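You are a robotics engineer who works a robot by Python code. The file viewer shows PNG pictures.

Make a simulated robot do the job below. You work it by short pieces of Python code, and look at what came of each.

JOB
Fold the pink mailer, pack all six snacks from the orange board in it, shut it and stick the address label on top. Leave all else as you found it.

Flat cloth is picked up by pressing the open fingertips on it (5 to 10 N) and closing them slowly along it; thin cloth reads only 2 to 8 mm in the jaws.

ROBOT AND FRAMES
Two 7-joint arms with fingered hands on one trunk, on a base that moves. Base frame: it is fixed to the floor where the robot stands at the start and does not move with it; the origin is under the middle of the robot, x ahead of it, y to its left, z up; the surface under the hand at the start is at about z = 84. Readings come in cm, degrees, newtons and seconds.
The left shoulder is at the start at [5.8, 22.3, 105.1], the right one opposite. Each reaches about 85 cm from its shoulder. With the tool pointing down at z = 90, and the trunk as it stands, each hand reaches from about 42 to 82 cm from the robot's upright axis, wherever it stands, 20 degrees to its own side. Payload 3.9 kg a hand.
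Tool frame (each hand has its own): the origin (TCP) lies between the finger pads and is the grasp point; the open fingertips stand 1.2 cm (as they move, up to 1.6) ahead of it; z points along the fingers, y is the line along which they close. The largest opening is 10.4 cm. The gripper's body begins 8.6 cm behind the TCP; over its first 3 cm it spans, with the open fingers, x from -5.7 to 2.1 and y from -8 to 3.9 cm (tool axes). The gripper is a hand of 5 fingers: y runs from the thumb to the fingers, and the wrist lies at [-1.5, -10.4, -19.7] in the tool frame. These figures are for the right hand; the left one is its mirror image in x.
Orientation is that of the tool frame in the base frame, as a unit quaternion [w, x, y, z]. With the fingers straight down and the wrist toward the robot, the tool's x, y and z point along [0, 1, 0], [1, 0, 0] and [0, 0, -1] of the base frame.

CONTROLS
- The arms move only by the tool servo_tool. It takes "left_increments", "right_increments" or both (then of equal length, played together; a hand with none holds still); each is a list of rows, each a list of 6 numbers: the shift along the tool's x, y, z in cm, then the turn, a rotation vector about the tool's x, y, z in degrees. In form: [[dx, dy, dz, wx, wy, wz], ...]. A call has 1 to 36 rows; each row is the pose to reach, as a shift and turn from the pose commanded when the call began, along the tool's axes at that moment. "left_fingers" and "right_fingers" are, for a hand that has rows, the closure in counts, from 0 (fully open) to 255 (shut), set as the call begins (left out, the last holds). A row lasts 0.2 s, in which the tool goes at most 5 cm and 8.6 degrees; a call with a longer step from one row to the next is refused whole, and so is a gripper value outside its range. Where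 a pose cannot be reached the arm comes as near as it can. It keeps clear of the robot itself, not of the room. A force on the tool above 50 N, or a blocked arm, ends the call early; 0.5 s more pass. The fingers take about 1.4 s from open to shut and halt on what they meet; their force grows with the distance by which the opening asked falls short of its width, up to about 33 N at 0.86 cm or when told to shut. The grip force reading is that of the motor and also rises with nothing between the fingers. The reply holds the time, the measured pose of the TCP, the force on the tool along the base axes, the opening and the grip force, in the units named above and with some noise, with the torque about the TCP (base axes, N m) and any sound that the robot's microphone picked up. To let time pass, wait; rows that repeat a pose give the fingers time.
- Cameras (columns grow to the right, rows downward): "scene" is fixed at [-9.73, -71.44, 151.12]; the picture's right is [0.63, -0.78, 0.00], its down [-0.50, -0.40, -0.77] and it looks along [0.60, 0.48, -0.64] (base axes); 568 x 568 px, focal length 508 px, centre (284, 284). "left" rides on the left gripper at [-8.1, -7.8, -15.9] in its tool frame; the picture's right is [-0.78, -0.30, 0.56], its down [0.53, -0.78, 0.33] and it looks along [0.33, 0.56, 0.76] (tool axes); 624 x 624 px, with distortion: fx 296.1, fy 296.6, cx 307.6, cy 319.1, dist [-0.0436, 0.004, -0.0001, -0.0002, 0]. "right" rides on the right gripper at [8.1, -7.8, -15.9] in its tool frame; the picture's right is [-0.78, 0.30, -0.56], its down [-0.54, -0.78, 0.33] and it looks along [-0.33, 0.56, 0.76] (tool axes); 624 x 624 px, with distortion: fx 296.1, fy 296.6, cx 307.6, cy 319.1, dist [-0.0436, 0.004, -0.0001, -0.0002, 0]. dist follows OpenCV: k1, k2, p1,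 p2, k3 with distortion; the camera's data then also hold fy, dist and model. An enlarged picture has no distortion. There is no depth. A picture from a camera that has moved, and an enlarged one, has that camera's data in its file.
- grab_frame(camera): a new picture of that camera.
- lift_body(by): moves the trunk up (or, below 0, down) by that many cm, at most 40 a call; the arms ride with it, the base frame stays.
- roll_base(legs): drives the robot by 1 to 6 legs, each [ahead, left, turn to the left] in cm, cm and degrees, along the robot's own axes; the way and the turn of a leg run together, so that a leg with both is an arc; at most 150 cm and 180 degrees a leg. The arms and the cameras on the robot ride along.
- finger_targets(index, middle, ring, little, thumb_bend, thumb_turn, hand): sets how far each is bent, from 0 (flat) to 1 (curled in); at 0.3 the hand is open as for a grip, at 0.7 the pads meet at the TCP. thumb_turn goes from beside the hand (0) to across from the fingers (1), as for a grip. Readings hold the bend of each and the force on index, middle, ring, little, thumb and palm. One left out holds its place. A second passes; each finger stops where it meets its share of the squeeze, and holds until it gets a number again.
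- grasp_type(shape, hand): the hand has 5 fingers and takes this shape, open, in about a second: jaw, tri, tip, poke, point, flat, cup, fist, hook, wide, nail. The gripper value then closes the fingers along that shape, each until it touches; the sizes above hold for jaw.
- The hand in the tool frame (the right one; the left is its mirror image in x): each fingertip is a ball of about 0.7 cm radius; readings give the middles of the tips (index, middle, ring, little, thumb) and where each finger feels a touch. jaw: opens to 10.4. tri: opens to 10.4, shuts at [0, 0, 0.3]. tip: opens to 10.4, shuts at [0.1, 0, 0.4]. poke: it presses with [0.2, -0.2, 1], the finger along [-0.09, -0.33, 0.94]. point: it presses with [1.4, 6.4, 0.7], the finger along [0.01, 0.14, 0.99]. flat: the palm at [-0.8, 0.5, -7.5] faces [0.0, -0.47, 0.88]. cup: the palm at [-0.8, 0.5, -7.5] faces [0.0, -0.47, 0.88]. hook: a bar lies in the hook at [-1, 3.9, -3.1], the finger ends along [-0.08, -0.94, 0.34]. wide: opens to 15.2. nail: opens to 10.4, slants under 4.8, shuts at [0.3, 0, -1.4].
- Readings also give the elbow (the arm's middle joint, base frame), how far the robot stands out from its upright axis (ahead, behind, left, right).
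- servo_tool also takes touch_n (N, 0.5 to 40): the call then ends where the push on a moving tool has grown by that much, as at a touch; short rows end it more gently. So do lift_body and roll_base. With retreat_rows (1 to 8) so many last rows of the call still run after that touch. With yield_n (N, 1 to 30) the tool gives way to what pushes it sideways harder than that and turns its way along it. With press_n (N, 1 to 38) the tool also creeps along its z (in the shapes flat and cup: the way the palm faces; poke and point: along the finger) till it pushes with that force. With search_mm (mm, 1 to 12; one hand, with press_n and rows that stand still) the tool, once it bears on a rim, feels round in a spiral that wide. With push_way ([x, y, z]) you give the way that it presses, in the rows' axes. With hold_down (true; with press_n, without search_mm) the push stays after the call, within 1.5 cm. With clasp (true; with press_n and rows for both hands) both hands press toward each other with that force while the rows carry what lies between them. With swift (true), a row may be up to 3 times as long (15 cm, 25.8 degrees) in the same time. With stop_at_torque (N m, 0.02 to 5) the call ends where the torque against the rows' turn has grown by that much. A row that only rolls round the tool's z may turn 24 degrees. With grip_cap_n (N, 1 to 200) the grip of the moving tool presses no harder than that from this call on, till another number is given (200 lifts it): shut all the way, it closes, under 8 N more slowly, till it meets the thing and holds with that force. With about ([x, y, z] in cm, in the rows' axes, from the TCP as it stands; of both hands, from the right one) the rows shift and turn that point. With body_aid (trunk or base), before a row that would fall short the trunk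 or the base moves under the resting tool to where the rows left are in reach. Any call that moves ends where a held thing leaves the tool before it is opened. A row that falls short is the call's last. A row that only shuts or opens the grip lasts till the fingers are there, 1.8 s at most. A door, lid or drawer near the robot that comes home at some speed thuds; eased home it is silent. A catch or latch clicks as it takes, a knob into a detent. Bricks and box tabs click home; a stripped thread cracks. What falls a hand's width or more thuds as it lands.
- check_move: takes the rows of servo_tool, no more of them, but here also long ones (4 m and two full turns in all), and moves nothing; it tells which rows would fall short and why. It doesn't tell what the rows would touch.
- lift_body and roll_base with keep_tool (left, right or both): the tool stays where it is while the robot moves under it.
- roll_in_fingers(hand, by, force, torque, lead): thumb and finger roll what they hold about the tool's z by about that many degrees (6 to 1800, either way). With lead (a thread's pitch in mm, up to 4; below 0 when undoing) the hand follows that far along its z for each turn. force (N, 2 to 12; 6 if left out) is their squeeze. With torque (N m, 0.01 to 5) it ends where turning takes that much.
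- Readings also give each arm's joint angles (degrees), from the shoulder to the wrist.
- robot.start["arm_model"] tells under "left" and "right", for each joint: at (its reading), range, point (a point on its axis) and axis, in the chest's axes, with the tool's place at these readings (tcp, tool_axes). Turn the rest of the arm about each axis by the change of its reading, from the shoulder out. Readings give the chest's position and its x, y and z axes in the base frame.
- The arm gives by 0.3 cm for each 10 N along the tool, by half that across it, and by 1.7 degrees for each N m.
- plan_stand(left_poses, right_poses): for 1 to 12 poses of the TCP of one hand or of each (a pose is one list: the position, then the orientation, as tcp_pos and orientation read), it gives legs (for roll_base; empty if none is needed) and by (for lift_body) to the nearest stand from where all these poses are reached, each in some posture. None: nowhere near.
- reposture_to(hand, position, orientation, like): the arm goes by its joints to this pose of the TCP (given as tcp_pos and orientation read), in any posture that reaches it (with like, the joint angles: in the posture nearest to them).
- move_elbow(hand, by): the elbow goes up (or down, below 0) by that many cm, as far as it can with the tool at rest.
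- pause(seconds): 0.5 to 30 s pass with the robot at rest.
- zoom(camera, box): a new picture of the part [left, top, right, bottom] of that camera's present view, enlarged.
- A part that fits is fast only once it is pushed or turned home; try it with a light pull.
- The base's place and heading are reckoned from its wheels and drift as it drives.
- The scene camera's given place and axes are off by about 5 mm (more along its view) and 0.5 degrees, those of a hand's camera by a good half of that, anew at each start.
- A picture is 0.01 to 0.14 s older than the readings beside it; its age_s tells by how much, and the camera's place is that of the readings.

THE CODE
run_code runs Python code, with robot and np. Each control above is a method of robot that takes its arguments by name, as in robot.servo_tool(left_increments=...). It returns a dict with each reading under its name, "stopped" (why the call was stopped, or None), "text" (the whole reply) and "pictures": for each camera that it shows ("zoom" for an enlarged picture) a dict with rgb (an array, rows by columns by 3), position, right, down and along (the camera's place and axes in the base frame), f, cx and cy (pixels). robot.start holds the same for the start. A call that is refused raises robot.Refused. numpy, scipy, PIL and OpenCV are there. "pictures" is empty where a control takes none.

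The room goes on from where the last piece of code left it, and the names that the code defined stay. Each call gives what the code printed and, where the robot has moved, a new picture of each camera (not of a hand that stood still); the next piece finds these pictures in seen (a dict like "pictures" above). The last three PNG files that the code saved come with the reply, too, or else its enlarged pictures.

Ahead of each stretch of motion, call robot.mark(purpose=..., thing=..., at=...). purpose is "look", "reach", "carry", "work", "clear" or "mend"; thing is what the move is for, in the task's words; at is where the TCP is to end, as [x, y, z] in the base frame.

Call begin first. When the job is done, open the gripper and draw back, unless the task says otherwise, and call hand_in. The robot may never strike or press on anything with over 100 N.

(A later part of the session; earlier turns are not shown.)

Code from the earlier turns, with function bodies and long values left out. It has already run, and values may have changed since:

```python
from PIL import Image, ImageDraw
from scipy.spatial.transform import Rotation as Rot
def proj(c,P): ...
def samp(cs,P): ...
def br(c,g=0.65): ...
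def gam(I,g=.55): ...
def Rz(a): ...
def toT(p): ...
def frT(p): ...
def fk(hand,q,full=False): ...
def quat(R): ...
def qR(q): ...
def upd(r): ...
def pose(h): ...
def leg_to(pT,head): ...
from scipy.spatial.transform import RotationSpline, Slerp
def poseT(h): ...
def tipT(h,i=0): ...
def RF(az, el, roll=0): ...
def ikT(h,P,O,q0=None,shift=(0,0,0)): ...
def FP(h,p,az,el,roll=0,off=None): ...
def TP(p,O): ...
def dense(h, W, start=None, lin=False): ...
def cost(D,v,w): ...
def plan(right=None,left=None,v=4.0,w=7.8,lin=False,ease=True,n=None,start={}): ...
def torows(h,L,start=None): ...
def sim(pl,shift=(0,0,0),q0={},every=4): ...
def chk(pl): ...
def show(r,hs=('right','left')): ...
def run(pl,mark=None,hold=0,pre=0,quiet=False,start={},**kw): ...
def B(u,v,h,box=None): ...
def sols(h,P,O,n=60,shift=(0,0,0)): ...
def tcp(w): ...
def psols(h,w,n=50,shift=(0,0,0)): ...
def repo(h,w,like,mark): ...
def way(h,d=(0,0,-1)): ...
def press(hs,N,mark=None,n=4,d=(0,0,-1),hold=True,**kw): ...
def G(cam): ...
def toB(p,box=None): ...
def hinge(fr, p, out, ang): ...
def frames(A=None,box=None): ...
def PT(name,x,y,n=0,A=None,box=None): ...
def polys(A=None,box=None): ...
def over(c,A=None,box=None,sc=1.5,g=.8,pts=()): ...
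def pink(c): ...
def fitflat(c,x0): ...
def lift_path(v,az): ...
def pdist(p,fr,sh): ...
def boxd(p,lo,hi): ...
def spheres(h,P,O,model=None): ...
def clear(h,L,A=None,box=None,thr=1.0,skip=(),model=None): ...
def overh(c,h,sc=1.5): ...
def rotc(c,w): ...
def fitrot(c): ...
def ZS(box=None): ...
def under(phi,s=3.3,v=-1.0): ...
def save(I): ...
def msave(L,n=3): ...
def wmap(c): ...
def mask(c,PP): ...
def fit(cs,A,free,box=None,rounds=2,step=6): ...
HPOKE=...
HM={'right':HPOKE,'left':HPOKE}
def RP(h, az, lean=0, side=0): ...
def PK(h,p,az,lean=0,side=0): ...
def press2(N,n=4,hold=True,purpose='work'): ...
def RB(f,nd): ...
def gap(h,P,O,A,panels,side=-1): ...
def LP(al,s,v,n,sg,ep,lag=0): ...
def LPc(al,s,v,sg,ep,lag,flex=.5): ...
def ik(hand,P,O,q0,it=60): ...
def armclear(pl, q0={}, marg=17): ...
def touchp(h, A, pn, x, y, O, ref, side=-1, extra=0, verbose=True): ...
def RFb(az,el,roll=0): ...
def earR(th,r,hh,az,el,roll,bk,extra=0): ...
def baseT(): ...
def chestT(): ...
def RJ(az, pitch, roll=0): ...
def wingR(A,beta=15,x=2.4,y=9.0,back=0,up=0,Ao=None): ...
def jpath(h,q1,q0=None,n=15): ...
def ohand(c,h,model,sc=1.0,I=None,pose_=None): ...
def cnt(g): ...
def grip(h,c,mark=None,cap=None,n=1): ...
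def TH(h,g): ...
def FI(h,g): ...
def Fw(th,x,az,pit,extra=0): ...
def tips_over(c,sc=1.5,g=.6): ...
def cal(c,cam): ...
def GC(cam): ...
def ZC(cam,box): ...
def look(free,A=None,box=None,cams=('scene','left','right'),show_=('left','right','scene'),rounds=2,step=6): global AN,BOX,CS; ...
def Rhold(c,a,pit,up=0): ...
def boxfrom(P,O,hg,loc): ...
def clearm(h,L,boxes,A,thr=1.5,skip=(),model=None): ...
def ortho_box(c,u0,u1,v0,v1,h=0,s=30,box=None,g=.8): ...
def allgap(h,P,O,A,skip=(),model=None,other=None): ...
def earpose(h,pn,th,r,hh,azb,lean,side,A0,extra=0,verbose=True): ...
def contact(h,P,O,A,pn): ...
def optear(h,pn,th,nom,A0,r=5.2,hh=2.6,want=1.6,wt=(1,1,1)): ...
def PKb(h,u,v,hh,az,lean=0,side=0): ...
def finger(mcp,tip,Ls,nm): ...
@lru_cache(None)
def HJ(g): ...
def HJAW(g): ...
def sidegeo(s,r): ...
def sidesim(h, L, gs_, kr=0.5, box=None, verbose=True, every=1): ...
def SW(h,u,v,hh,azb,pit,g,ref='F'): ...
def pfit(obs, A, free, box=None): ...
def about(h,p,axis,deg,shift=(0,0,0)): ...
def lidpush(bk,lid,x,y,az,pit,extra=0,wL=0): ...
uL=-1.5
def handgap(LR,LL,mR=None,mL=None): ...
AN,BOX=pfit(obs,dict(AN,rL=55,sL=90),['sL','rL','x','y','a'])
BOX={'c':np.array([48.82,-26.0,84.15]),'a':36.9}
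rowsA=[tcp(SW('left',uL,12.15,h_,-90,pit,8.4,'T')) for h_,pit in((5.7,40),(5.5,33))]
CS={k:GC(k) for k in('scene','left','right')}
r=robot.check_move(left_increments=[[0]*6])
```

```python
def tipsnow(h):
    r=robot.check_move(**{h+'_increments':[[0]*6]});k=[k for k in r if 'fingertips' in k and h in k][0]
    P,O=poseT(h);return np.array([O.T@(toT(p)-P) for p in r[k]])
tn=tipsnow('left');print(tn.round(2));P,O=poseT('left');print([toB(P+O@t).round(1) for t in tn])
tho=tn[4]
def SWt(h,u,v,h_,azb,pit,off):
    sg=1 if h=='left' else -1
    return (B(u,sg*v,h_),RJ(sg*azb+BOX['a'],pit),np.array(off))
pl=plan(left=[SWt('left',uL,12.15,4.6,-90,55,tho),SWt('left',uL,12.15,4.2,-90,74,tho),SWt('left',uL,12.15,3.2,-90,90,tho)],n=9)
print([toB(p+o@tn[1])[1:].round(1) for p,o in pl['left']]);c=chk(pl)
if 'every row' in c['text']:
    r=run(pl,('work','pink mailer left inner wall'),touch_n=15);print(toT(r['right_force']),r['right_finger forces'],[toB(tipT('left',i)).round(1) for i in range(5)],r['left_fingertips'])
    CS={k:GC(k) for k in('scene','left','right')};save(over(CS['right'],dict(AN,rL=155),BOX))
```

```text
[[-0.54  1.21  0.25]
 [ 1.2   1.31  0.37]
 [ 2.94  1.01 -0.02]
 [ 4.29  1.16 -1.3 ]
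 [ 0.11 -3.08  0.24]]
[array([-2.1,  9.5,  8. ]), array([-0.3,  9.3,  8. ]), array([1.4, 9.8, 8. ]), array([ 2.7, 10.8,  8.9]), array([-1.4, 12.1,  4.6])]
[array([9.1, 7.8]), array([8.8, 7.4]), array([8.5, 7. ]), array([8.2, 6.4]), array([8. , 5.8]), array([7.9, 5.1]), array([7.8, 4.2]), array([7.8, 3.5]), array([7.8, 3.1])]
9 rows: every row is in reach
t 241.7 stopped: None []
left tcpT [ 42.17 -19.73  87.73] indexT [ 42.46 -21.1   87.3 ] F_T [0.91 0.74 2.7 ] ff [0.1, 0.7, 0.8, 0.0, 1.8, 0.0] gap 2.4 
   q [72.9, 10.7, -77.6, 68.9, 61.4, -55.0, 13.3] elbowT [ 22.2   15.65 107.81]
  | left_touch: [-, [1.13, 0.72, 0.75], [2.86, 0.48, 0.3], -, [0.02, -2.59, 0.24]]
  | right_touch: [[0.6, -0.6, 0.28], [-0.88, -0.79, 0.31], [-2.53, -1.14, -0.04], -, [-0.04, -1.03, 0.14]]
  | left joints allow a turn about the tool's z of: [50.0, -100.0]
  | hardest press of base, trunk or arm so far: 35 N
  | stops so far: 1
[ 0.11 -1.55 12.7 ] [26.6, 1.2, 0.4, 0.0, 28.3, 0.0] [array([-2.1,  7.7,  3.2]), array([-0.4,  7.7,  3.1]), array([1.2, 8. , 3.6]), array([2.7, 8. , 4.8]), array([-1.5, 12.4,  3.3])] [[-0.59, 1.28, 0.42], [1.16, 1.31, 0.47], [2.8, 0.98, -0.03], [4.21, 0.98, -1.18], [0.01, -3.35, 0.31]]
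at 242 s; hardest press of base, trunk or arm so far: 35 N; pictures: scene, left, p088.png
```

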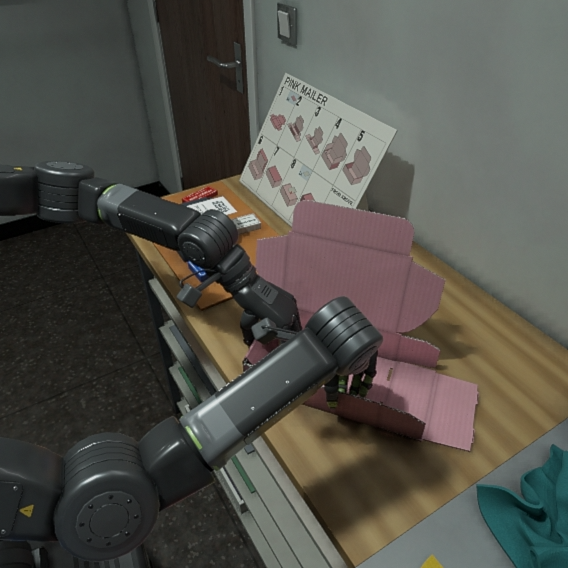

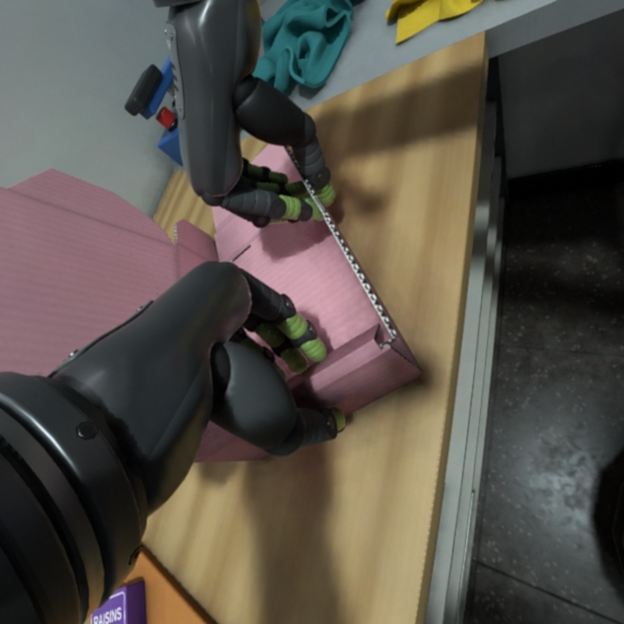

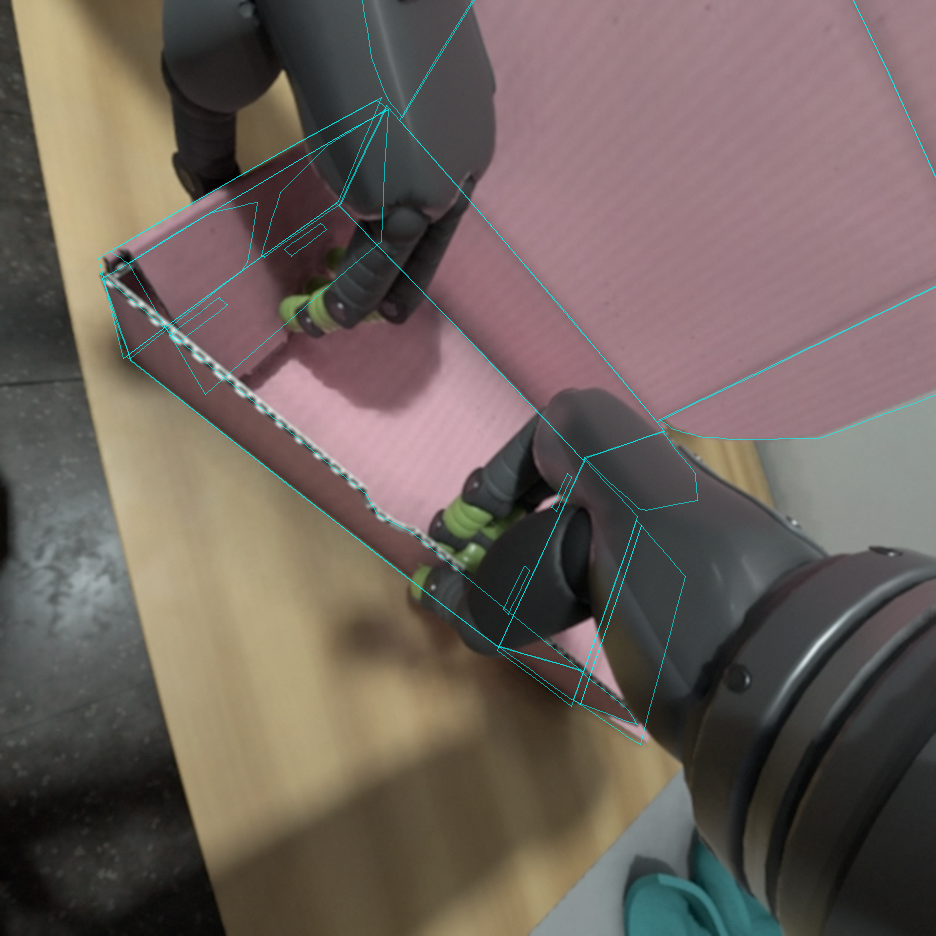

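```python
O=RJ(-90+BOX['a'],90)
pl={'left':[(B(uL,v_,h_),O) for v_,h_ in((9.4,3.4),(9.9,3.2),(10.3,3.05),(10.45,3.0),(10.45,3.0),(10.45,3.0),(10.45,3.0))]}
r=run(pl,('work','pink mailer left inner wall'),left_fingers=255);print(toT(r['right_force']),r['right_finger forces'],[toB(tipT('left',i)).round(1) for i in range(5)],r['left_fingertips'],r['left_grip_force'])
CS={k:GC(k) for k in('scene','left','right')};save(over(CS['right'],dict(AN,rL=180,sL=90),BOX));save(br(ZC('right',[60,110,260,310])))
```

```text
t 243.6 stopped: None []
left tcpT [ 41.3  -18.49  87.27] indexT [ 41.05 -18.96  86.86] F_T [1.39 0.27 5.7 ] ff [13.4, 9.8, 0.9, 1.9, 22.7, 0.0] gap 0.46 
   q [71.8, 13.4, -77.6, 73.0, 60.4, -55.1, 14.7] elbowT [ 22.08  17.52 106.99]
  | left_mean force: [0.53, -0.79, 5.29]
  | left_touch: [[-0.5, -0.13, 0.23], [0.57, -0.08, 0.29], [2.75, -0.21, -0.15], [4.25, -0.33, -1.23], [0.04, -1.24, 0.25]]
  | right_mean force: [0.16, -1.36, 12.43]
  | right_touch: [[0.69, -0.57, 0.26], [-0.88, -0.79, 0.18], [-2.63, -1.11, -0.1], -, [-0.1, -1.02, 0.15]]
  | left joints allow a turn about the tool's z of: [60.0, -110.0]
  | hardest press of base, trunk or arm so far: 35 N
  | stops so far: 1
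[ 0.18 -2.05 11.5 ] [26.8, 1.3, 0.4, 0.1, 28.0, 0.0] [array([-2. , 10.3,  2.7]), array([-0.8, 10.2,  2.7]), array([ 1.2, 10.1,  3.2]), array([ 2.7, 10.3,  4.4]), array([-1.5, 12.3,  3. ])] [[-0.48, 0.22, 0.41], [0.7, 0.29, 0.38], [2.74, 0.41, -0.11], [4.2, 0.21, -1.24], [0.03, -1.76, 0.15]] 26.9
at 244 s; hardest press of base, trunk or arm so far: 35 N; pictures: scene, left, p089.png, p090.png
```

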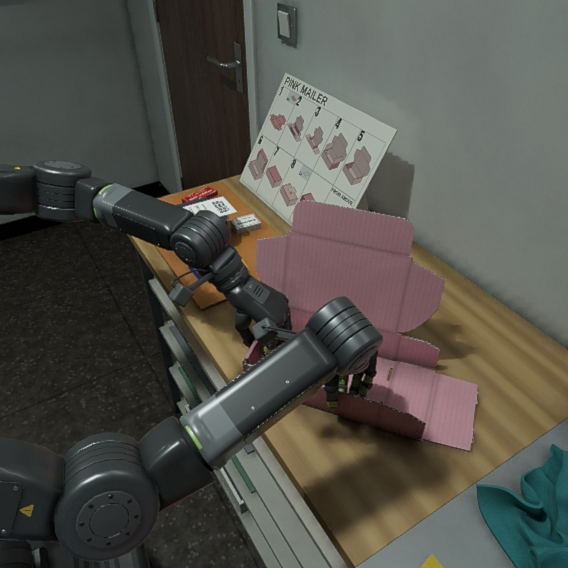

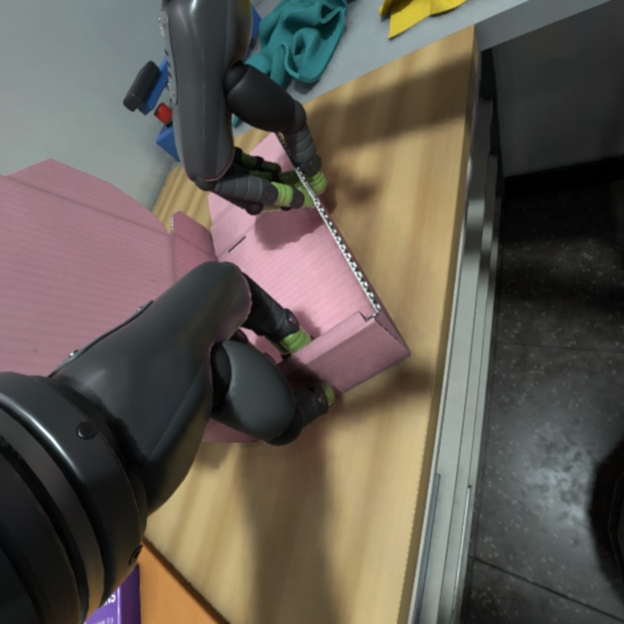

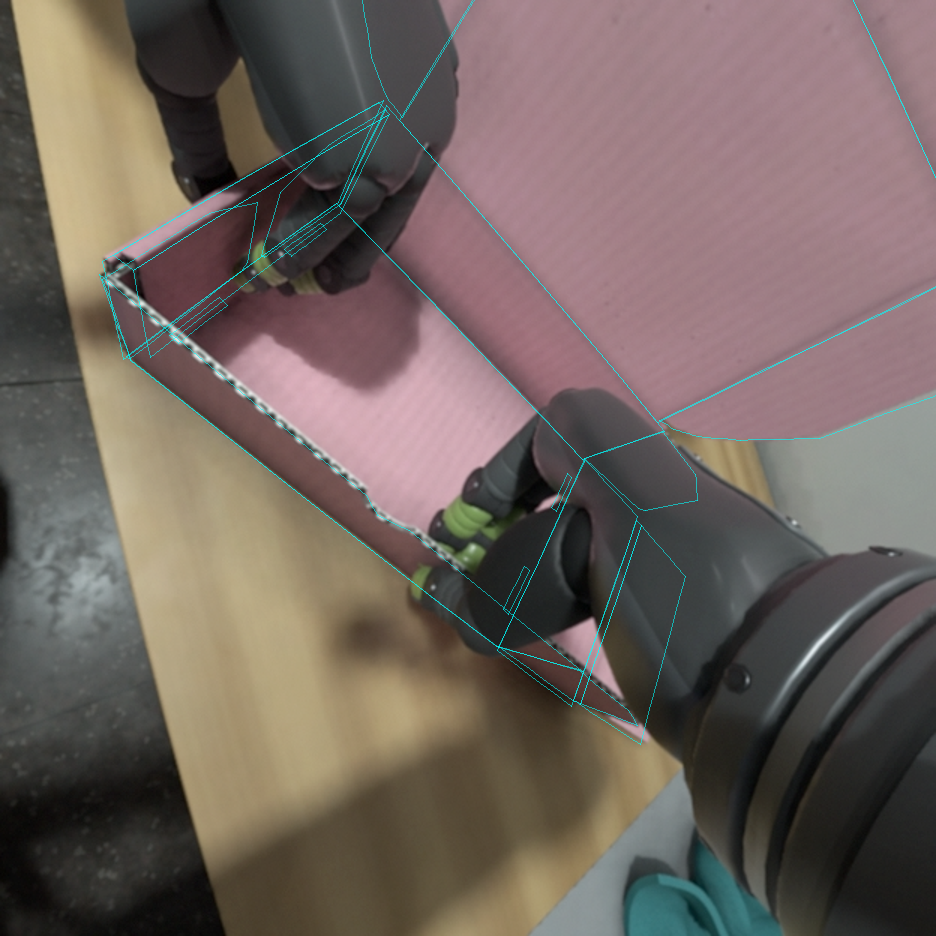

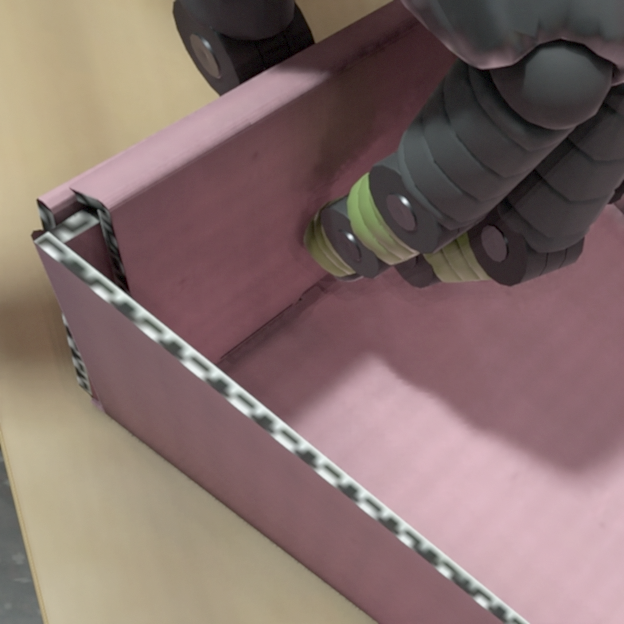

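```python
r=press(('left',),18,('work','pink mailer left tabs'),n=5,hold=False);print(r['text'][-700:]);print([toB(tipT('left',i)).round(1) for i in range(5)],r['left_fingertips'],r['left_grip_force'])
save(br(ZC('right',[60,130,220,290])))
```

```text
t 245.1 stopped: None []
left tcpT [ 41.16 -18.71  87.15] indexT [ 40.83 -19.2   86.84] F_T [-1.6  2.2 17.3] ff [15.7, 8.9, 3.2, 3.2, 34.7, 0.0] gap 0.23 
   q [71.5, 13.3, -77.5, 72.9, 59.9, -54.7, 14.8] elbowT [ 21.78  17.48 106.99]
  | left_mean force: [-0.67, 2.93, 15.09]
  | left_touch: [[-0.53, -0.23, 0.25], [0.93, -0.21, 0.34], [2.66, -0.31, -0.12], [4.35, -0.33, -1.26], [0.03, -1.2, 0.05]]
  | right_mean force: [1.95, -2.6, 11.08]
  | right_touch: [[0.59, -0.61, 0.38], [-0.93, -0.79, 0.16], [-2.59, -1.01, -0.11], -, [-0.02, -1.05, 0.06]]
  | left joints allow a turn about the tool's z of: [60.0, -110.0]
  | hardest press of base, trunk or arm so far: 35 N
  | stops so far: 1
[[0.57, -0.28, 0.19], [-1.03, -0.3, 0.06], [-2.68, -0.49, -0.17], [-4.33, 0.08, -1.25], [0.11, -1.46, 0.22]]
right_touch: [[0.59, -0.61, 0.38], [-0.93, -0.79, 0.16], [-2.59, -1.01, -0.11], -, [-0.02, -1.05, 0.06]]
right_joint angles: [59.6, 13.2, -22.0, 53.1, 45.3, -83.7, -42.0]
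right_elbow: [-1.67, -40.29, 102.34]
left joints allow a turn about the tool's z of: [60.0, -110.0]
trunk travel left (down, up): [-29.5, 9.6]
robot x, y, heading: [-15.37, -1.01, -27.0]
stands out: [70.0, 37.1, 35.3, 35.7]
chest position: [-17.15, 0.18, 118.1]
chest axes: [[0.8902, -0.4543, -0.034], [0.4546, 0.8907, -0.0003], [0.0304, -0.0152, 0.9994]]
hardest press of base, trunk or arm so far: 35 N
stops so far: 1
[array([-2.3, 10.2,  2.7]), array([-0.9, 10.3,  2.7]), array([ 1. , 10.3,  3.1]), array([ 2.5, 10.2,  4.2]), array([-1.7, 12. ,  2.9])] [[-0.56, 0.19, 0.31], [0.83, 0.17, 0.31], [2.7, 0.16, -0.09], [4.28, 0.23, -1.19], [0.05, -1.57, 0.05]] 33.6
at 245 s; hardest press of base, trunk or arm so far: 35 N; pictures: scene, p091.png
```

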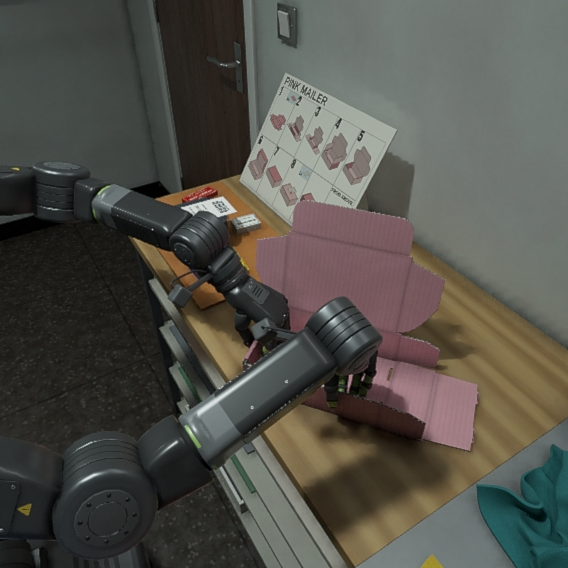

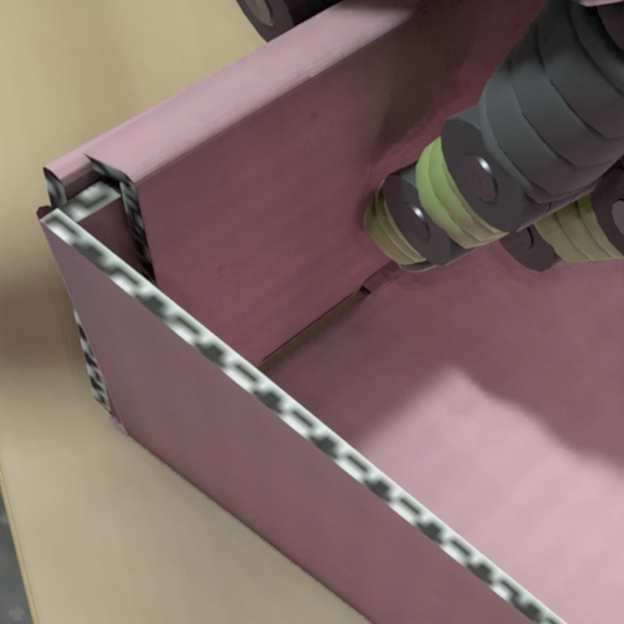

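```python
print([l for l in r['text'].split('\n') if 'click' in l or 'sound' in l or 'heard' in l])
z=ZC('right',[115,185,175,245]);save(br(z,.55).resize((936,936),Image.BICUBIC))
z2=ZC('right',[60,160,110,210]);save(br(z2,.7).resize((936,936),Image.BICUBIC))
z3=ZC('left',[340,285,420,365]);save(br(z3,.7).resize((936,936),Image.BICUBIC))
```

```text
[]
at 245 s; hardest press of base, trunk or arm so far: 35 N; pictures: p092.png, p093.png, p094.png
```

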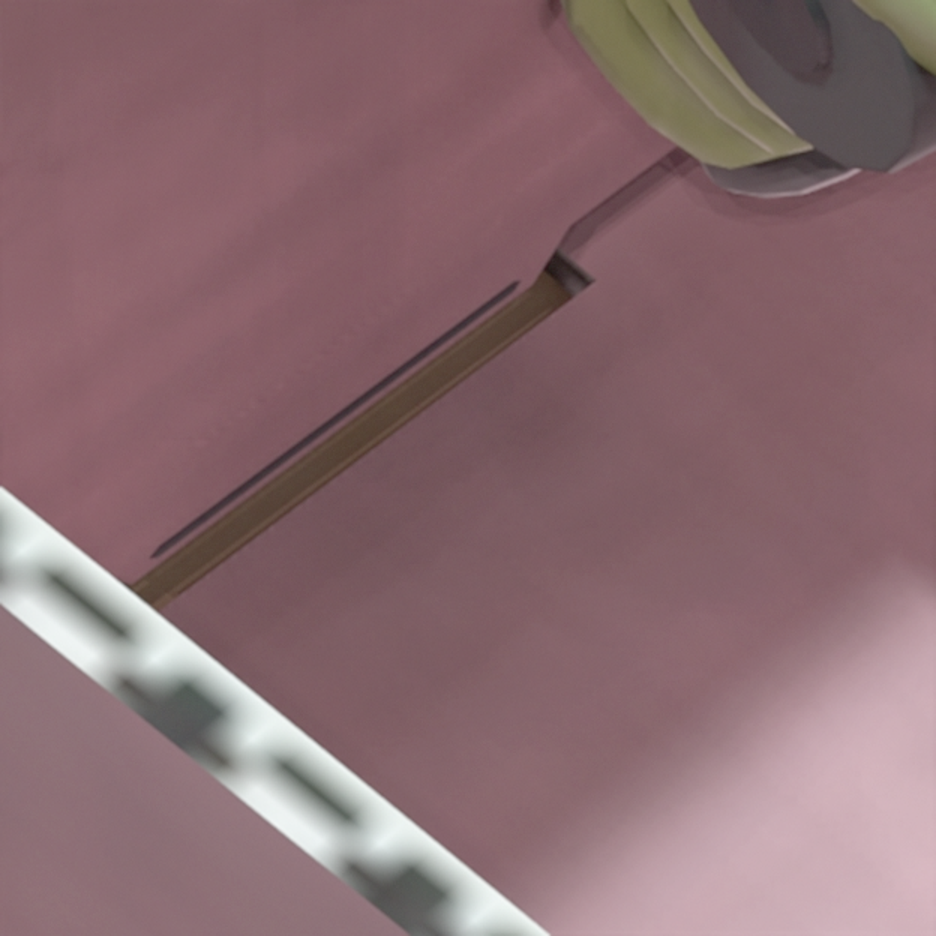

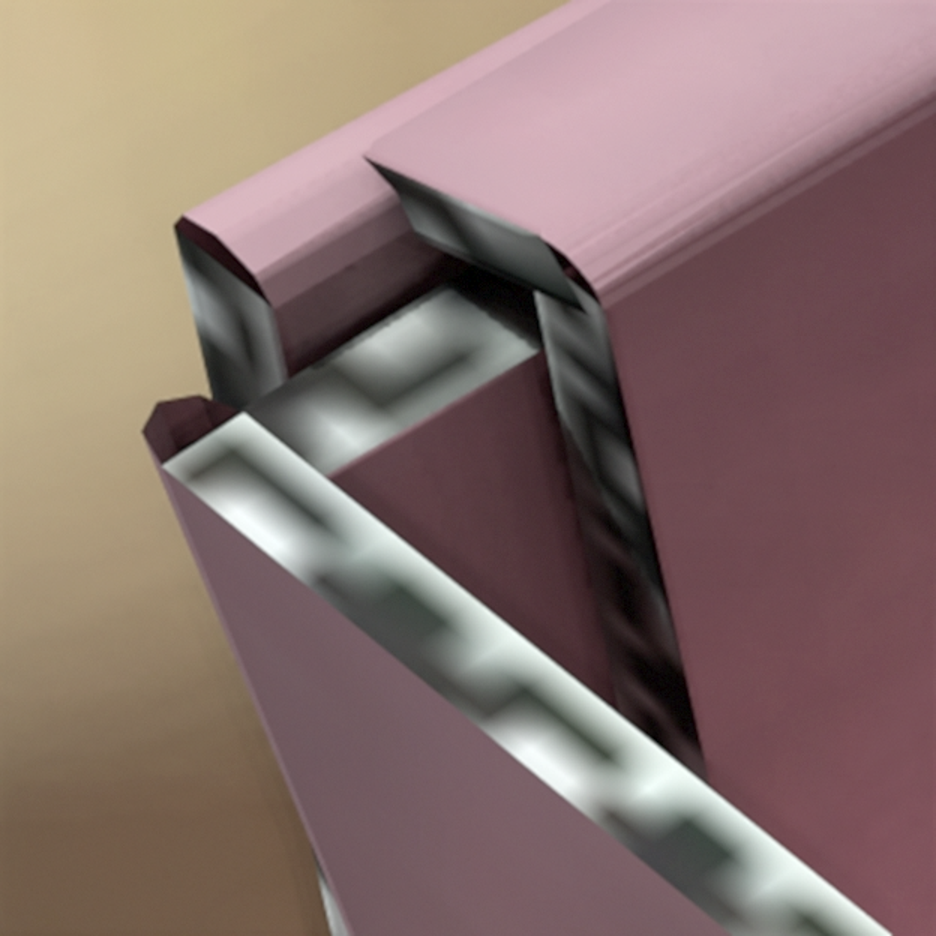

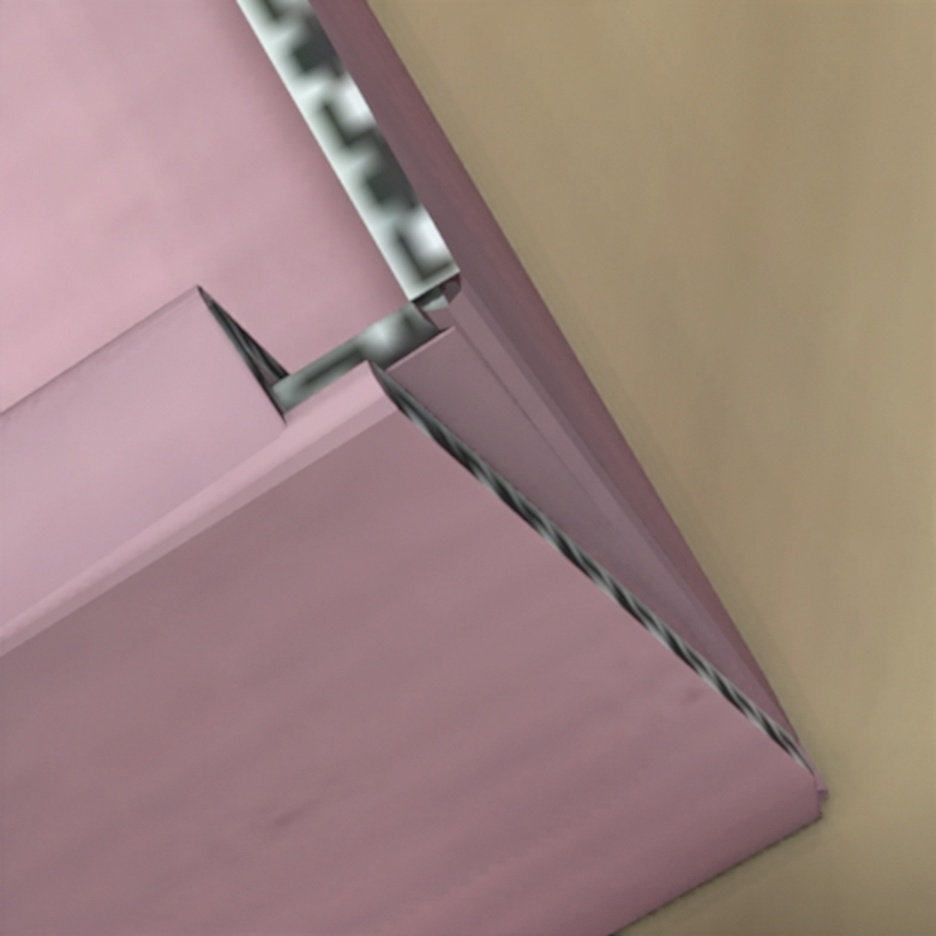

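```python
P,O=poseT('left')
pl={'left':[(P+np.array([0,0,-d]),O) for d in(0,0,.1,.25,.4,.55,.7,.7)]}
r=run(pl,('work','pink mailer left tabs'),grip_cap_n=4);print([toB(tipT('left',i)).round(1) for i in range(5)],r['left_fingertips'],r['left_grip_force'])
z=ZC('right',[115,185,175,245]);z2=ZC('right',[60,160,110,210]);msave([br(z,.55),br(z2,.7)],2)
```

```text
t 247.1 stopped: None []
left tcpT [ 41.27 -18.66  85.8 ] indexT [ 40.95 -19.27  85.52] F_T [-0.06 -0.44  4.6 ] ff [2.4, 1.4, 0.1, 0.0, 3.5, 0.0] gap 0.63 
   q [70.4, 13.1, -78.0, 72.0, 59.1, -53.6, 14.9] elbowT [ 21.3   17.26 106.39]
  | left_touch: [[-0.61, -0.26, 0.36], [1.14, -0.29, 0.38], -, -, [0.1, -1.2, 0.27]]
  | right_touch: [[0.61, -0.62, 0.28], [-0.93, -0.89, 0.29], -, -, [-0.06, -1.2, 0.09]]
  | left joints allow a turn about the tool's z of: [60.0, -110.0]
  | hardest press of base, trunk or arm so far: 35 N
  | stops so far: 1
[array([-2.3, 10.1,  1.4]), array([-0.6, 10.1,  1.2]), array([ 1.1, 10. ,  1.6]), array([ 2.6, 10. ,  3. ]), array([-1.6, 12.1,  1.4])] [[-0.63, 0.29, 0.28], [1.01, 0.28, 0.44], [2.73, 0.37, 0.04], [4.19, 0.41, -1.37], [0.08, -1.74, 0.22]] 4.1
at 247 s; hardest press of base, trunk or arm so far: 35 N; pictures: scene, left, p095.png
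```

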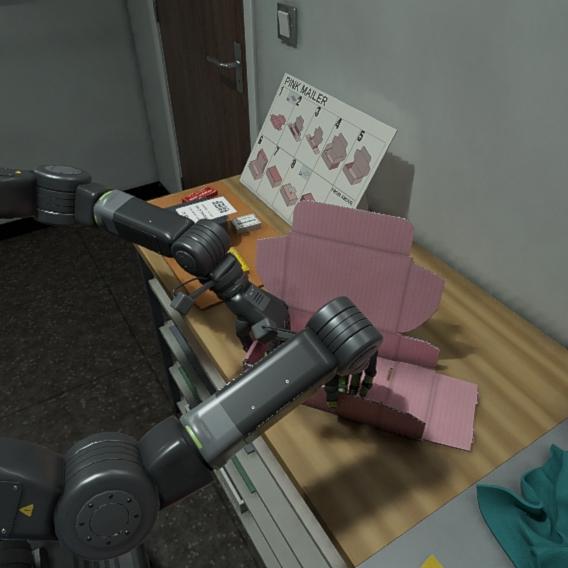

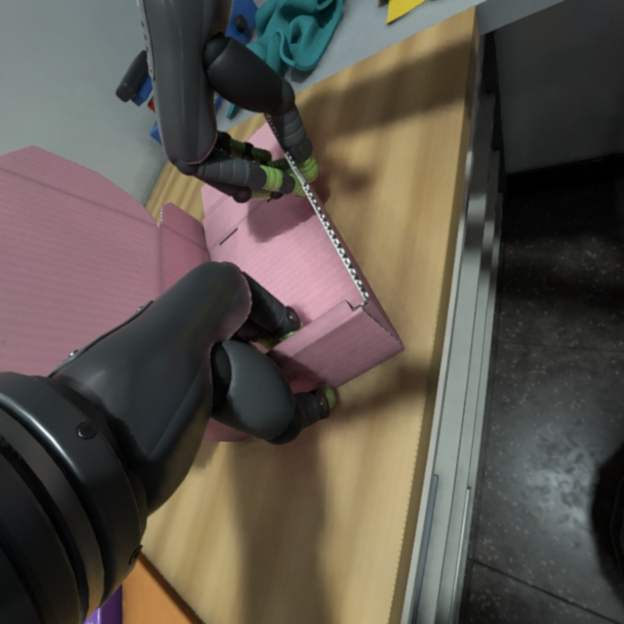

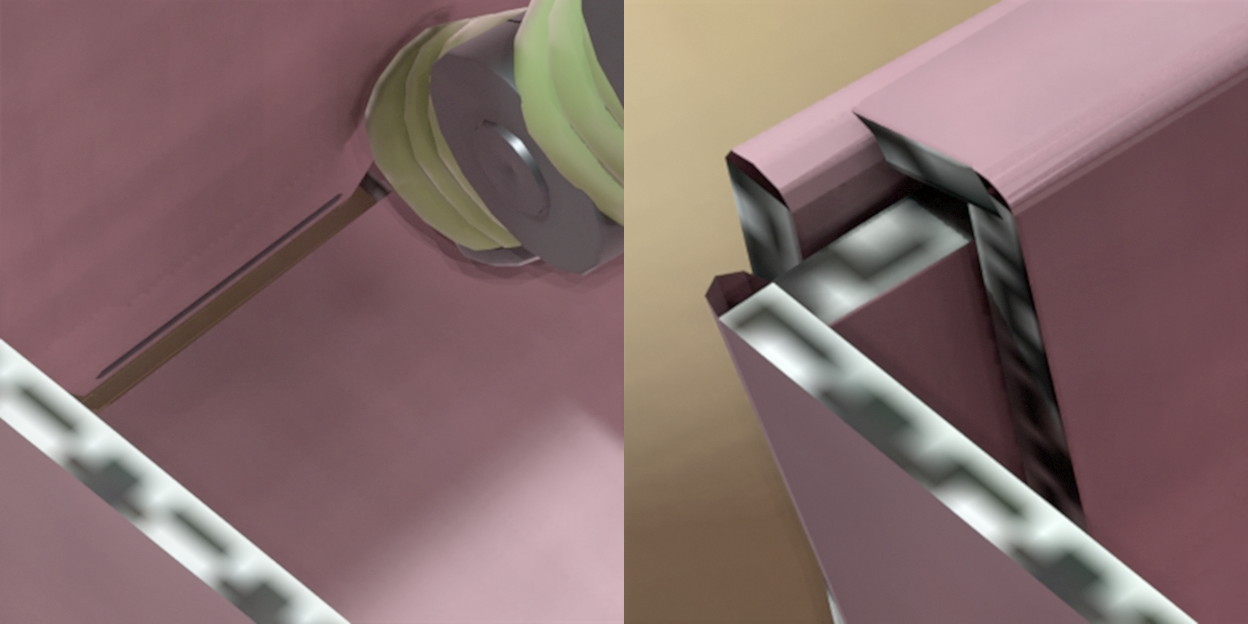

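```python
gs=GC('scene');p=proj(gs,frT(PT('rR',6.3,3.7,0,AN)));p2=proj(gs,frT(PT('rR',6.3,-3.7,0,AN)));print(p,p2)
cx,cy=(p+p2)/2
z=ZC('scene',[cx-45,cy-45,cx+45,cy+45])
I=ortho_box(z,-8,8,-26.5,-22,s=110,g=.8);save(I.rotate(90,expand=True))
zr=ZC('right',[115,185,175,245]);I2=ortho_box(zr,-5.5,-1.5,9,12,s=220,g=.55);save(I2.rotate(90,expand=True))
print(toB(toT(zr['position'])))
```

```text
[477.52 400.2 ] [472.7 437.8]
[-13.08   3.75  20.62]
at 247 s; hardest press of base, trunk or arm so far: 35 N; pictures: p096.png, p097.png
```

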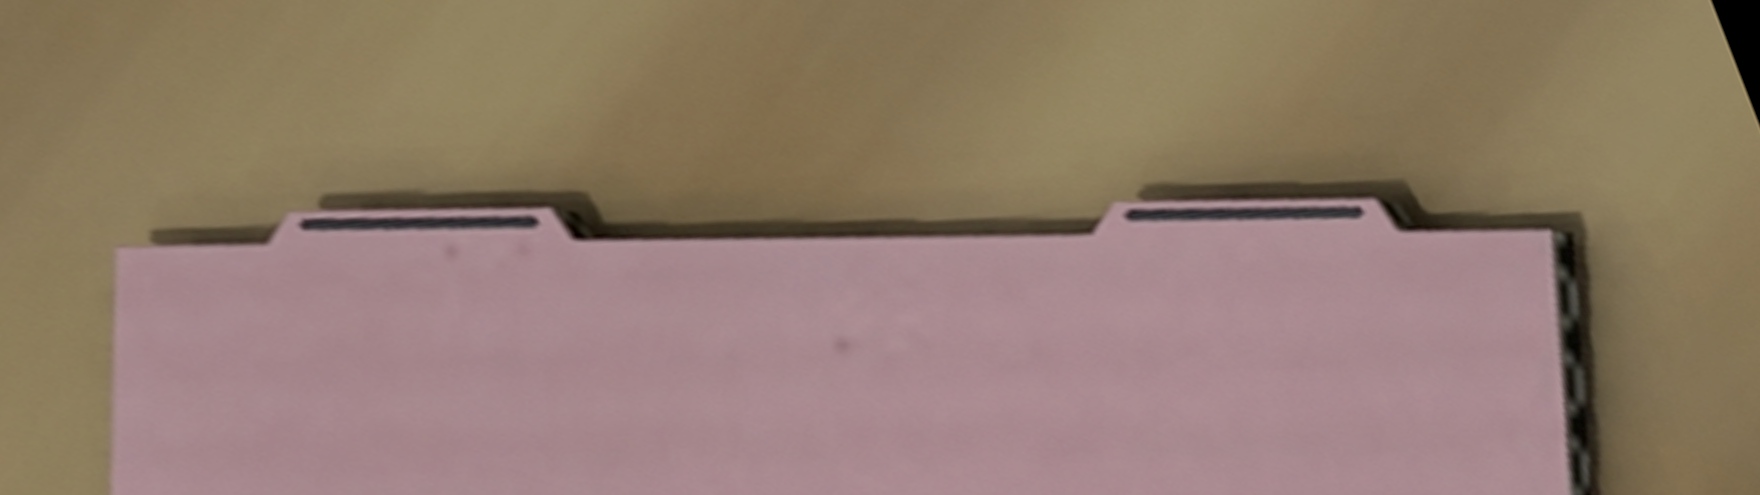

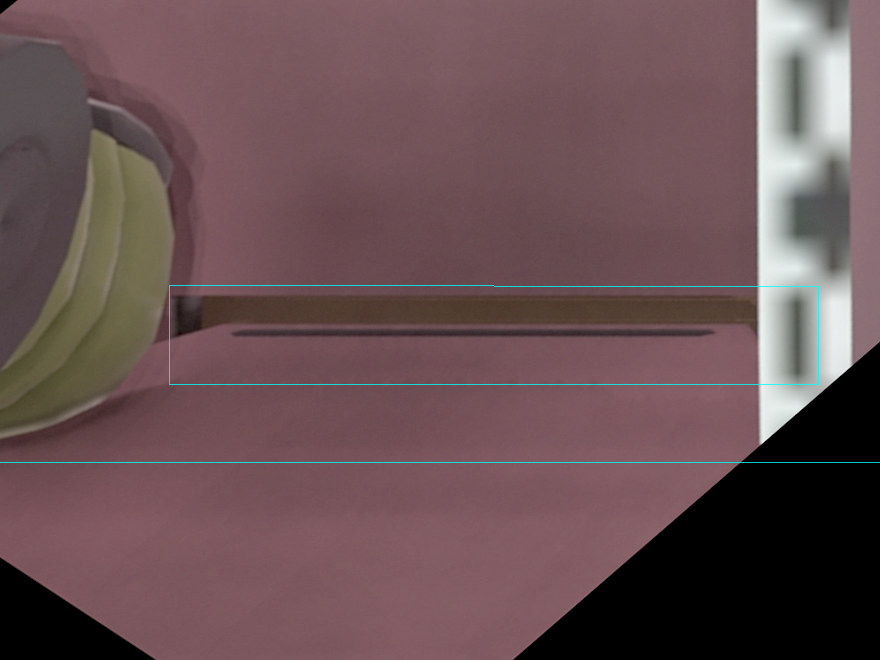

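```python
AN.update(sL=90,rL=180,F=86,Bk=88.5,eFL=90,eBL=90,wL=15)
def PKr(u,v,h_,az,lean=0,side=0): return PK('right',B(u,v,h_),az+BOX['a'],lean,side)
mL=[(n,(c[0],c[1]-.7*(1 if c[2]>-1 else .4 if c[2]>-4 else 0),c[2]),r) for n,c,r in HJAW(.6)]
for az,ln in((0,25),(15,25),(15,35),(30,30),(30,40)):
    w=PKr(-5.2,10.6,7.7,az,ln);print(az,ln,end=' ');handgap([tcp(w)],[poseT('left')],HPOKE,mL);print('   %.1f %s'%allgap('right',*tcp(w),AN,skip=('sL','rL','eFL'),model=HPOKE),ikT('right',*tcp(w))[0].round(0))
```

```text
0 25 hand-hand gap (1.2, 'knuck', 'palm', 0)
   1.2 thumb/F [ 18.   8.  -3.  99.  68. -54. -48.]
15 25 hand-hand gap (0.8, 'knuck', 'palm', 0)
   1.2 thumb/F [ 26.   9.   0.  87.  81. -69. -61.]
15 35 hand-hand gap (1.6, 'knuck', 'palm', 0)
   0.7 thumb/F [ 24.   6.   4.  82.  90. -69. -72.]
30 30 hand-hand gap (0.8, 'knuck', 'palm', 0)
   0.7 thumb/F [ 36.   8.   2.  68.  91. -84. -75.]
30 40 hand-hand gap (1.0, 'knuck', 'imcp', 0)
   0.2 thumb/F [ 35.   6.   5.  62.  99. -86. -83.]
at 247 s; hardest press of base, trunk or arm so far: 35 N; pictures: none, as the robot has not moved
```

```python
w=PKr(-5.5,10.55,7.9,3,29,0);handgap([tcp(w)],[poseT('left')],HPOKE,mL);print('   %.1f %s'%allgap('right',*tcp(w),AN,skip=('sL','rL','eFL'),model=HPOKE))
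robot.mark(purpose='work',thing='pink mailer left tabs',at=[round(float(x),1) for x in pose('left')[0]])
r=upd(robot.servo_tool(left_increments=[[0]*6]*2,grip_cap_n=10));print(r['left_grip_force'],r['left_finger forces'])
P0,O0=poseT('right')
up1=TP(P0+np.array([0,0,3.2]),Slerp([0,1],Rot.from_matrix([O0,w[1]]))(.08).as_matrix());up2=TP(B(-8.5,2.5,11.5),Slerp([0,1],Rot.from_matrix([O0,w[1]]))(.55).as_matrix())
pl=plan(right=[up1,up2],v=3.2);clear('right',pl['right'],AN,thr=1,model=HJAW(3));handgap(pl['right'],[poseT('left')],HJAW(3),mL);clear('right',pl['right'][-1:],AN,thr=2,model=HPOKE);c=chk(pl)
if 'every row' in c['text']:
    r=run(pl,('reach','pink mailer left tabs'),pre=2,right_fingers=cnt(3))
    if not r['stopped']:
        r=upd(robot.grasp_type(shape='poke',hand='right'));HM['right']=HPOKE;print(r['right_fingertips'])
CS={k:GC(k) for k in('scene','left','right')};save(over(CS['right'],AN,BOX));save(over(CS['left'],AN,BOX))
```

```text
hand-hand gap (1.8, 'knuck', 'palm', 0)
   1.4 thumb/F
9.8 [5.1, 3.3, 0.3, 0.1, 8.8, 0.0]
right clear<1: {'ttip/F': (0.7, 0)}
hand-hand gap (4.9, 'itip', 'imcp', 5)
right clear<2: {}
6 rows: every row is in reach
t 251.5 stopped: None []
right tcpT [ 40.34 -29.    94.81] indexT [ 41.52 -27.07  95.27] F_T [-0.03  0.09  0.5 ] ff [0.1, 0.0, 0.0, 0.0, 0.0, 0.1] gap 3.04 
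   q [37.3, 17.1, -4.5, 90.4, 60.5, -78.0, -37.2] elbowT [  2.9  -40.27  93.51]
  | left_touch: [[-0.6, -0.33, 0.3], [1.01, -0.32, 0.44], [2.63, -0.31, -0.11], -, [0.07, -1.23, 0.19]]
  | right joints allow a turn about the tool's z of: [140.0, -140.0]
  | hardest press of base, trunk or arm so far: 35 N
  | stops so far: 1
[[0.25, 0.11, 0.34], [-0.82, -0.34, -4.3], [-2.45, -0.81, -4.93], [-3.83, -0.78, -5.57], [1.32, 0.09, -3.65]]
at 253 s; hardest press of base, trunk or arm so far: 35 N; pictures: scene, right, p098.png, p099.png
```

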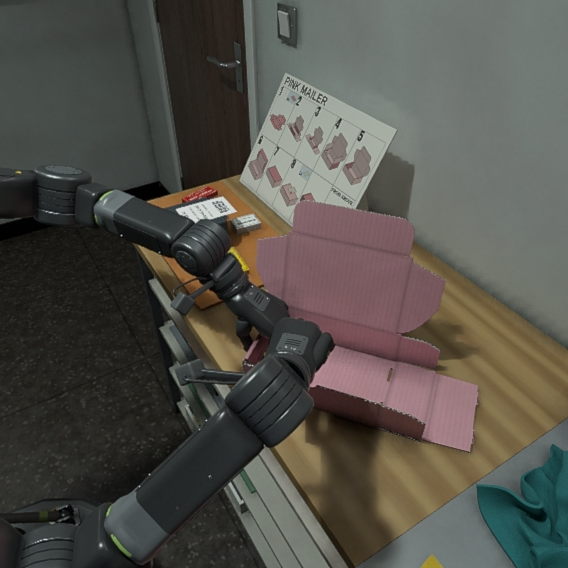

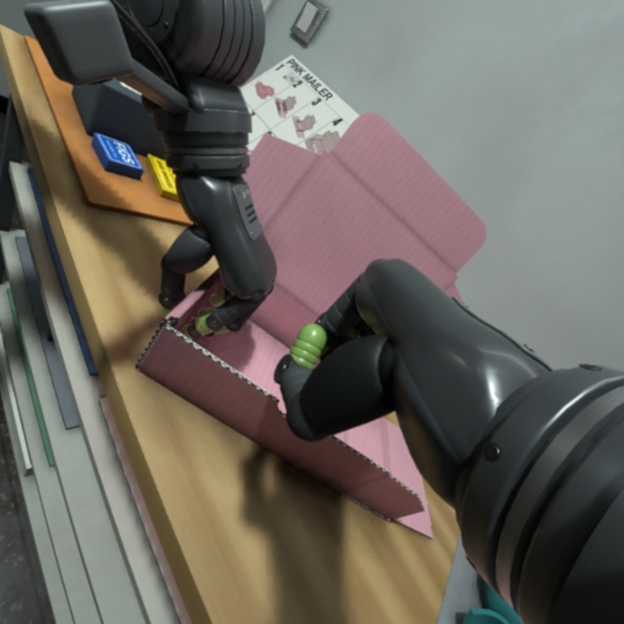

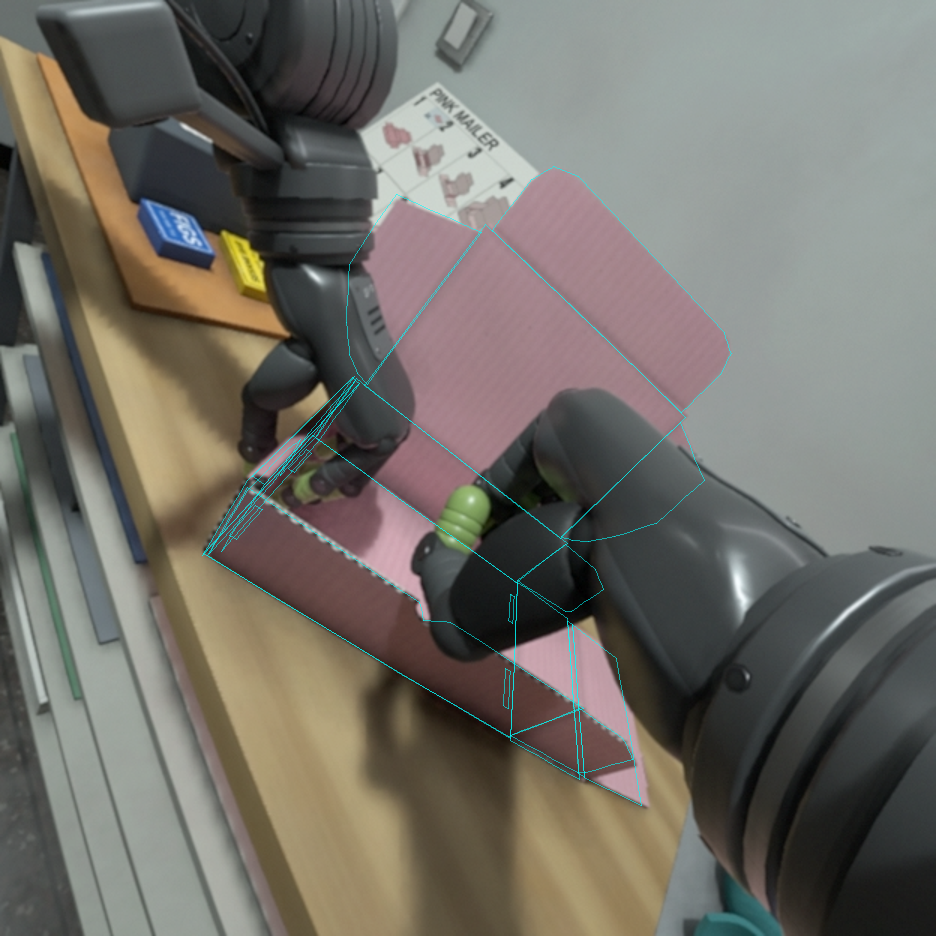

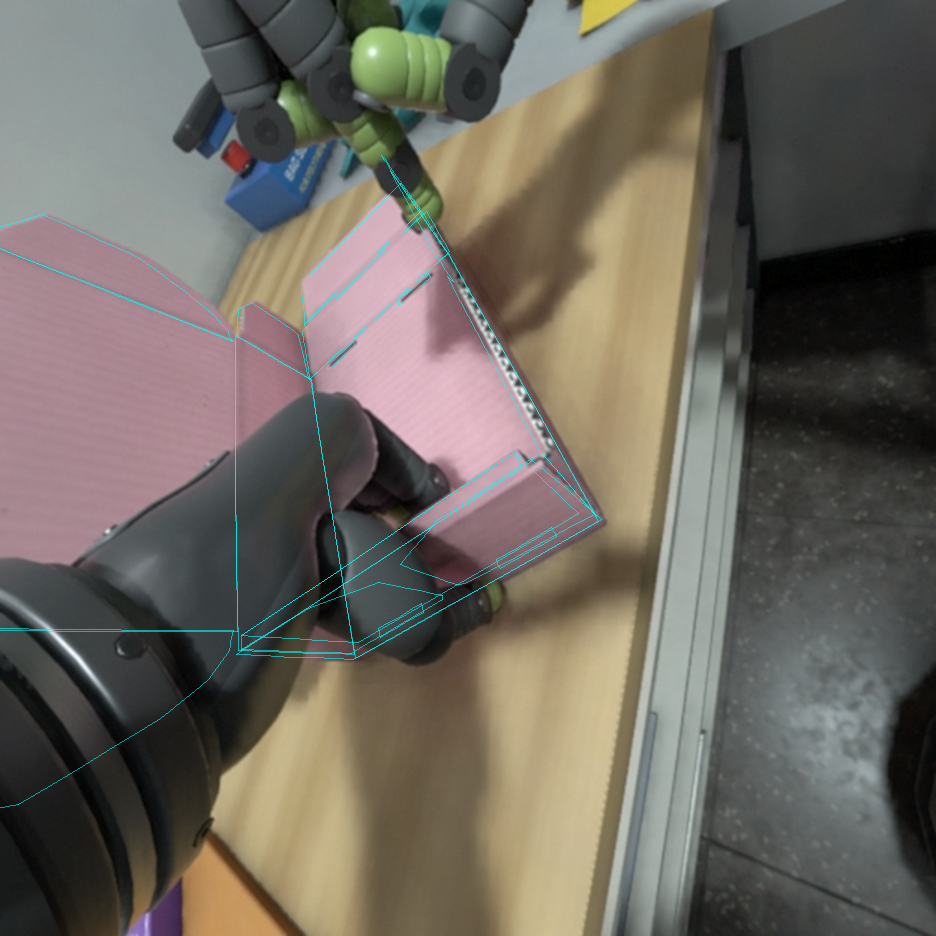

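```python
w=PKr(-5.5,10.6,8.3,3,29,0)
pl=plan(right=[PKr(-6.6,9.2,9.8,3,27,0),w],v=3);clear('right',pl['right'],AN,thr=1.2);handgap(pl['right'],[poseT('left')],HPOKE,mL);c=chk(pl)
if 'every row' in c['text']:
    r=run(pl,('reach','pink mailer left tabs'));print(toB(tipT('right')))
zr=ZC('right',[230,300,350,420]);zl=ZC('left',[280,220,420,360]);save(tips_over(zr));save(tips_over(zl))
```

```text
right clear<1.2: {'tip/sL': (1.0, 5), 'tip/rL': (1.0, 5)}
hand-hand gap (1.8, 'knuck', 'palm', 5)
6 rows: every row is in reach
t 254.8 stopped: None []
right tcpT [ 38.18 -21.27  92.77] indexT [ 38.19 -20.95  92.55] F_T [-0.44 -0.26 -0.3 ] ff [0.1, 0.0, 0.0, 0.0, 0.0, 0.0] gap 0.0 
   q [19.0, 13.2, -6.0, 97.6, 78.5, -50.3, -52.9] elbowT [ -5.3  -36.79  88.14]
  | left_touch: [[-0.57, -0.32, 0.38], [0.96, -0.3, 0.44], -, -, [0.15, -1.21, 0.18]]
  | right joints allow a turn about the tool's z of: [50.0, -170.0]
  | the right forearm leant on something, up to 20 N
  | hardest press of base, trunk or arm so far: 35 N
  | stops so far: 1
[-5.47 10.42  8.4 ]
at 255 s; hardest press of base, trunk or arm so far: 35 N; pictures: scene, right, p100.png, p101.png
```

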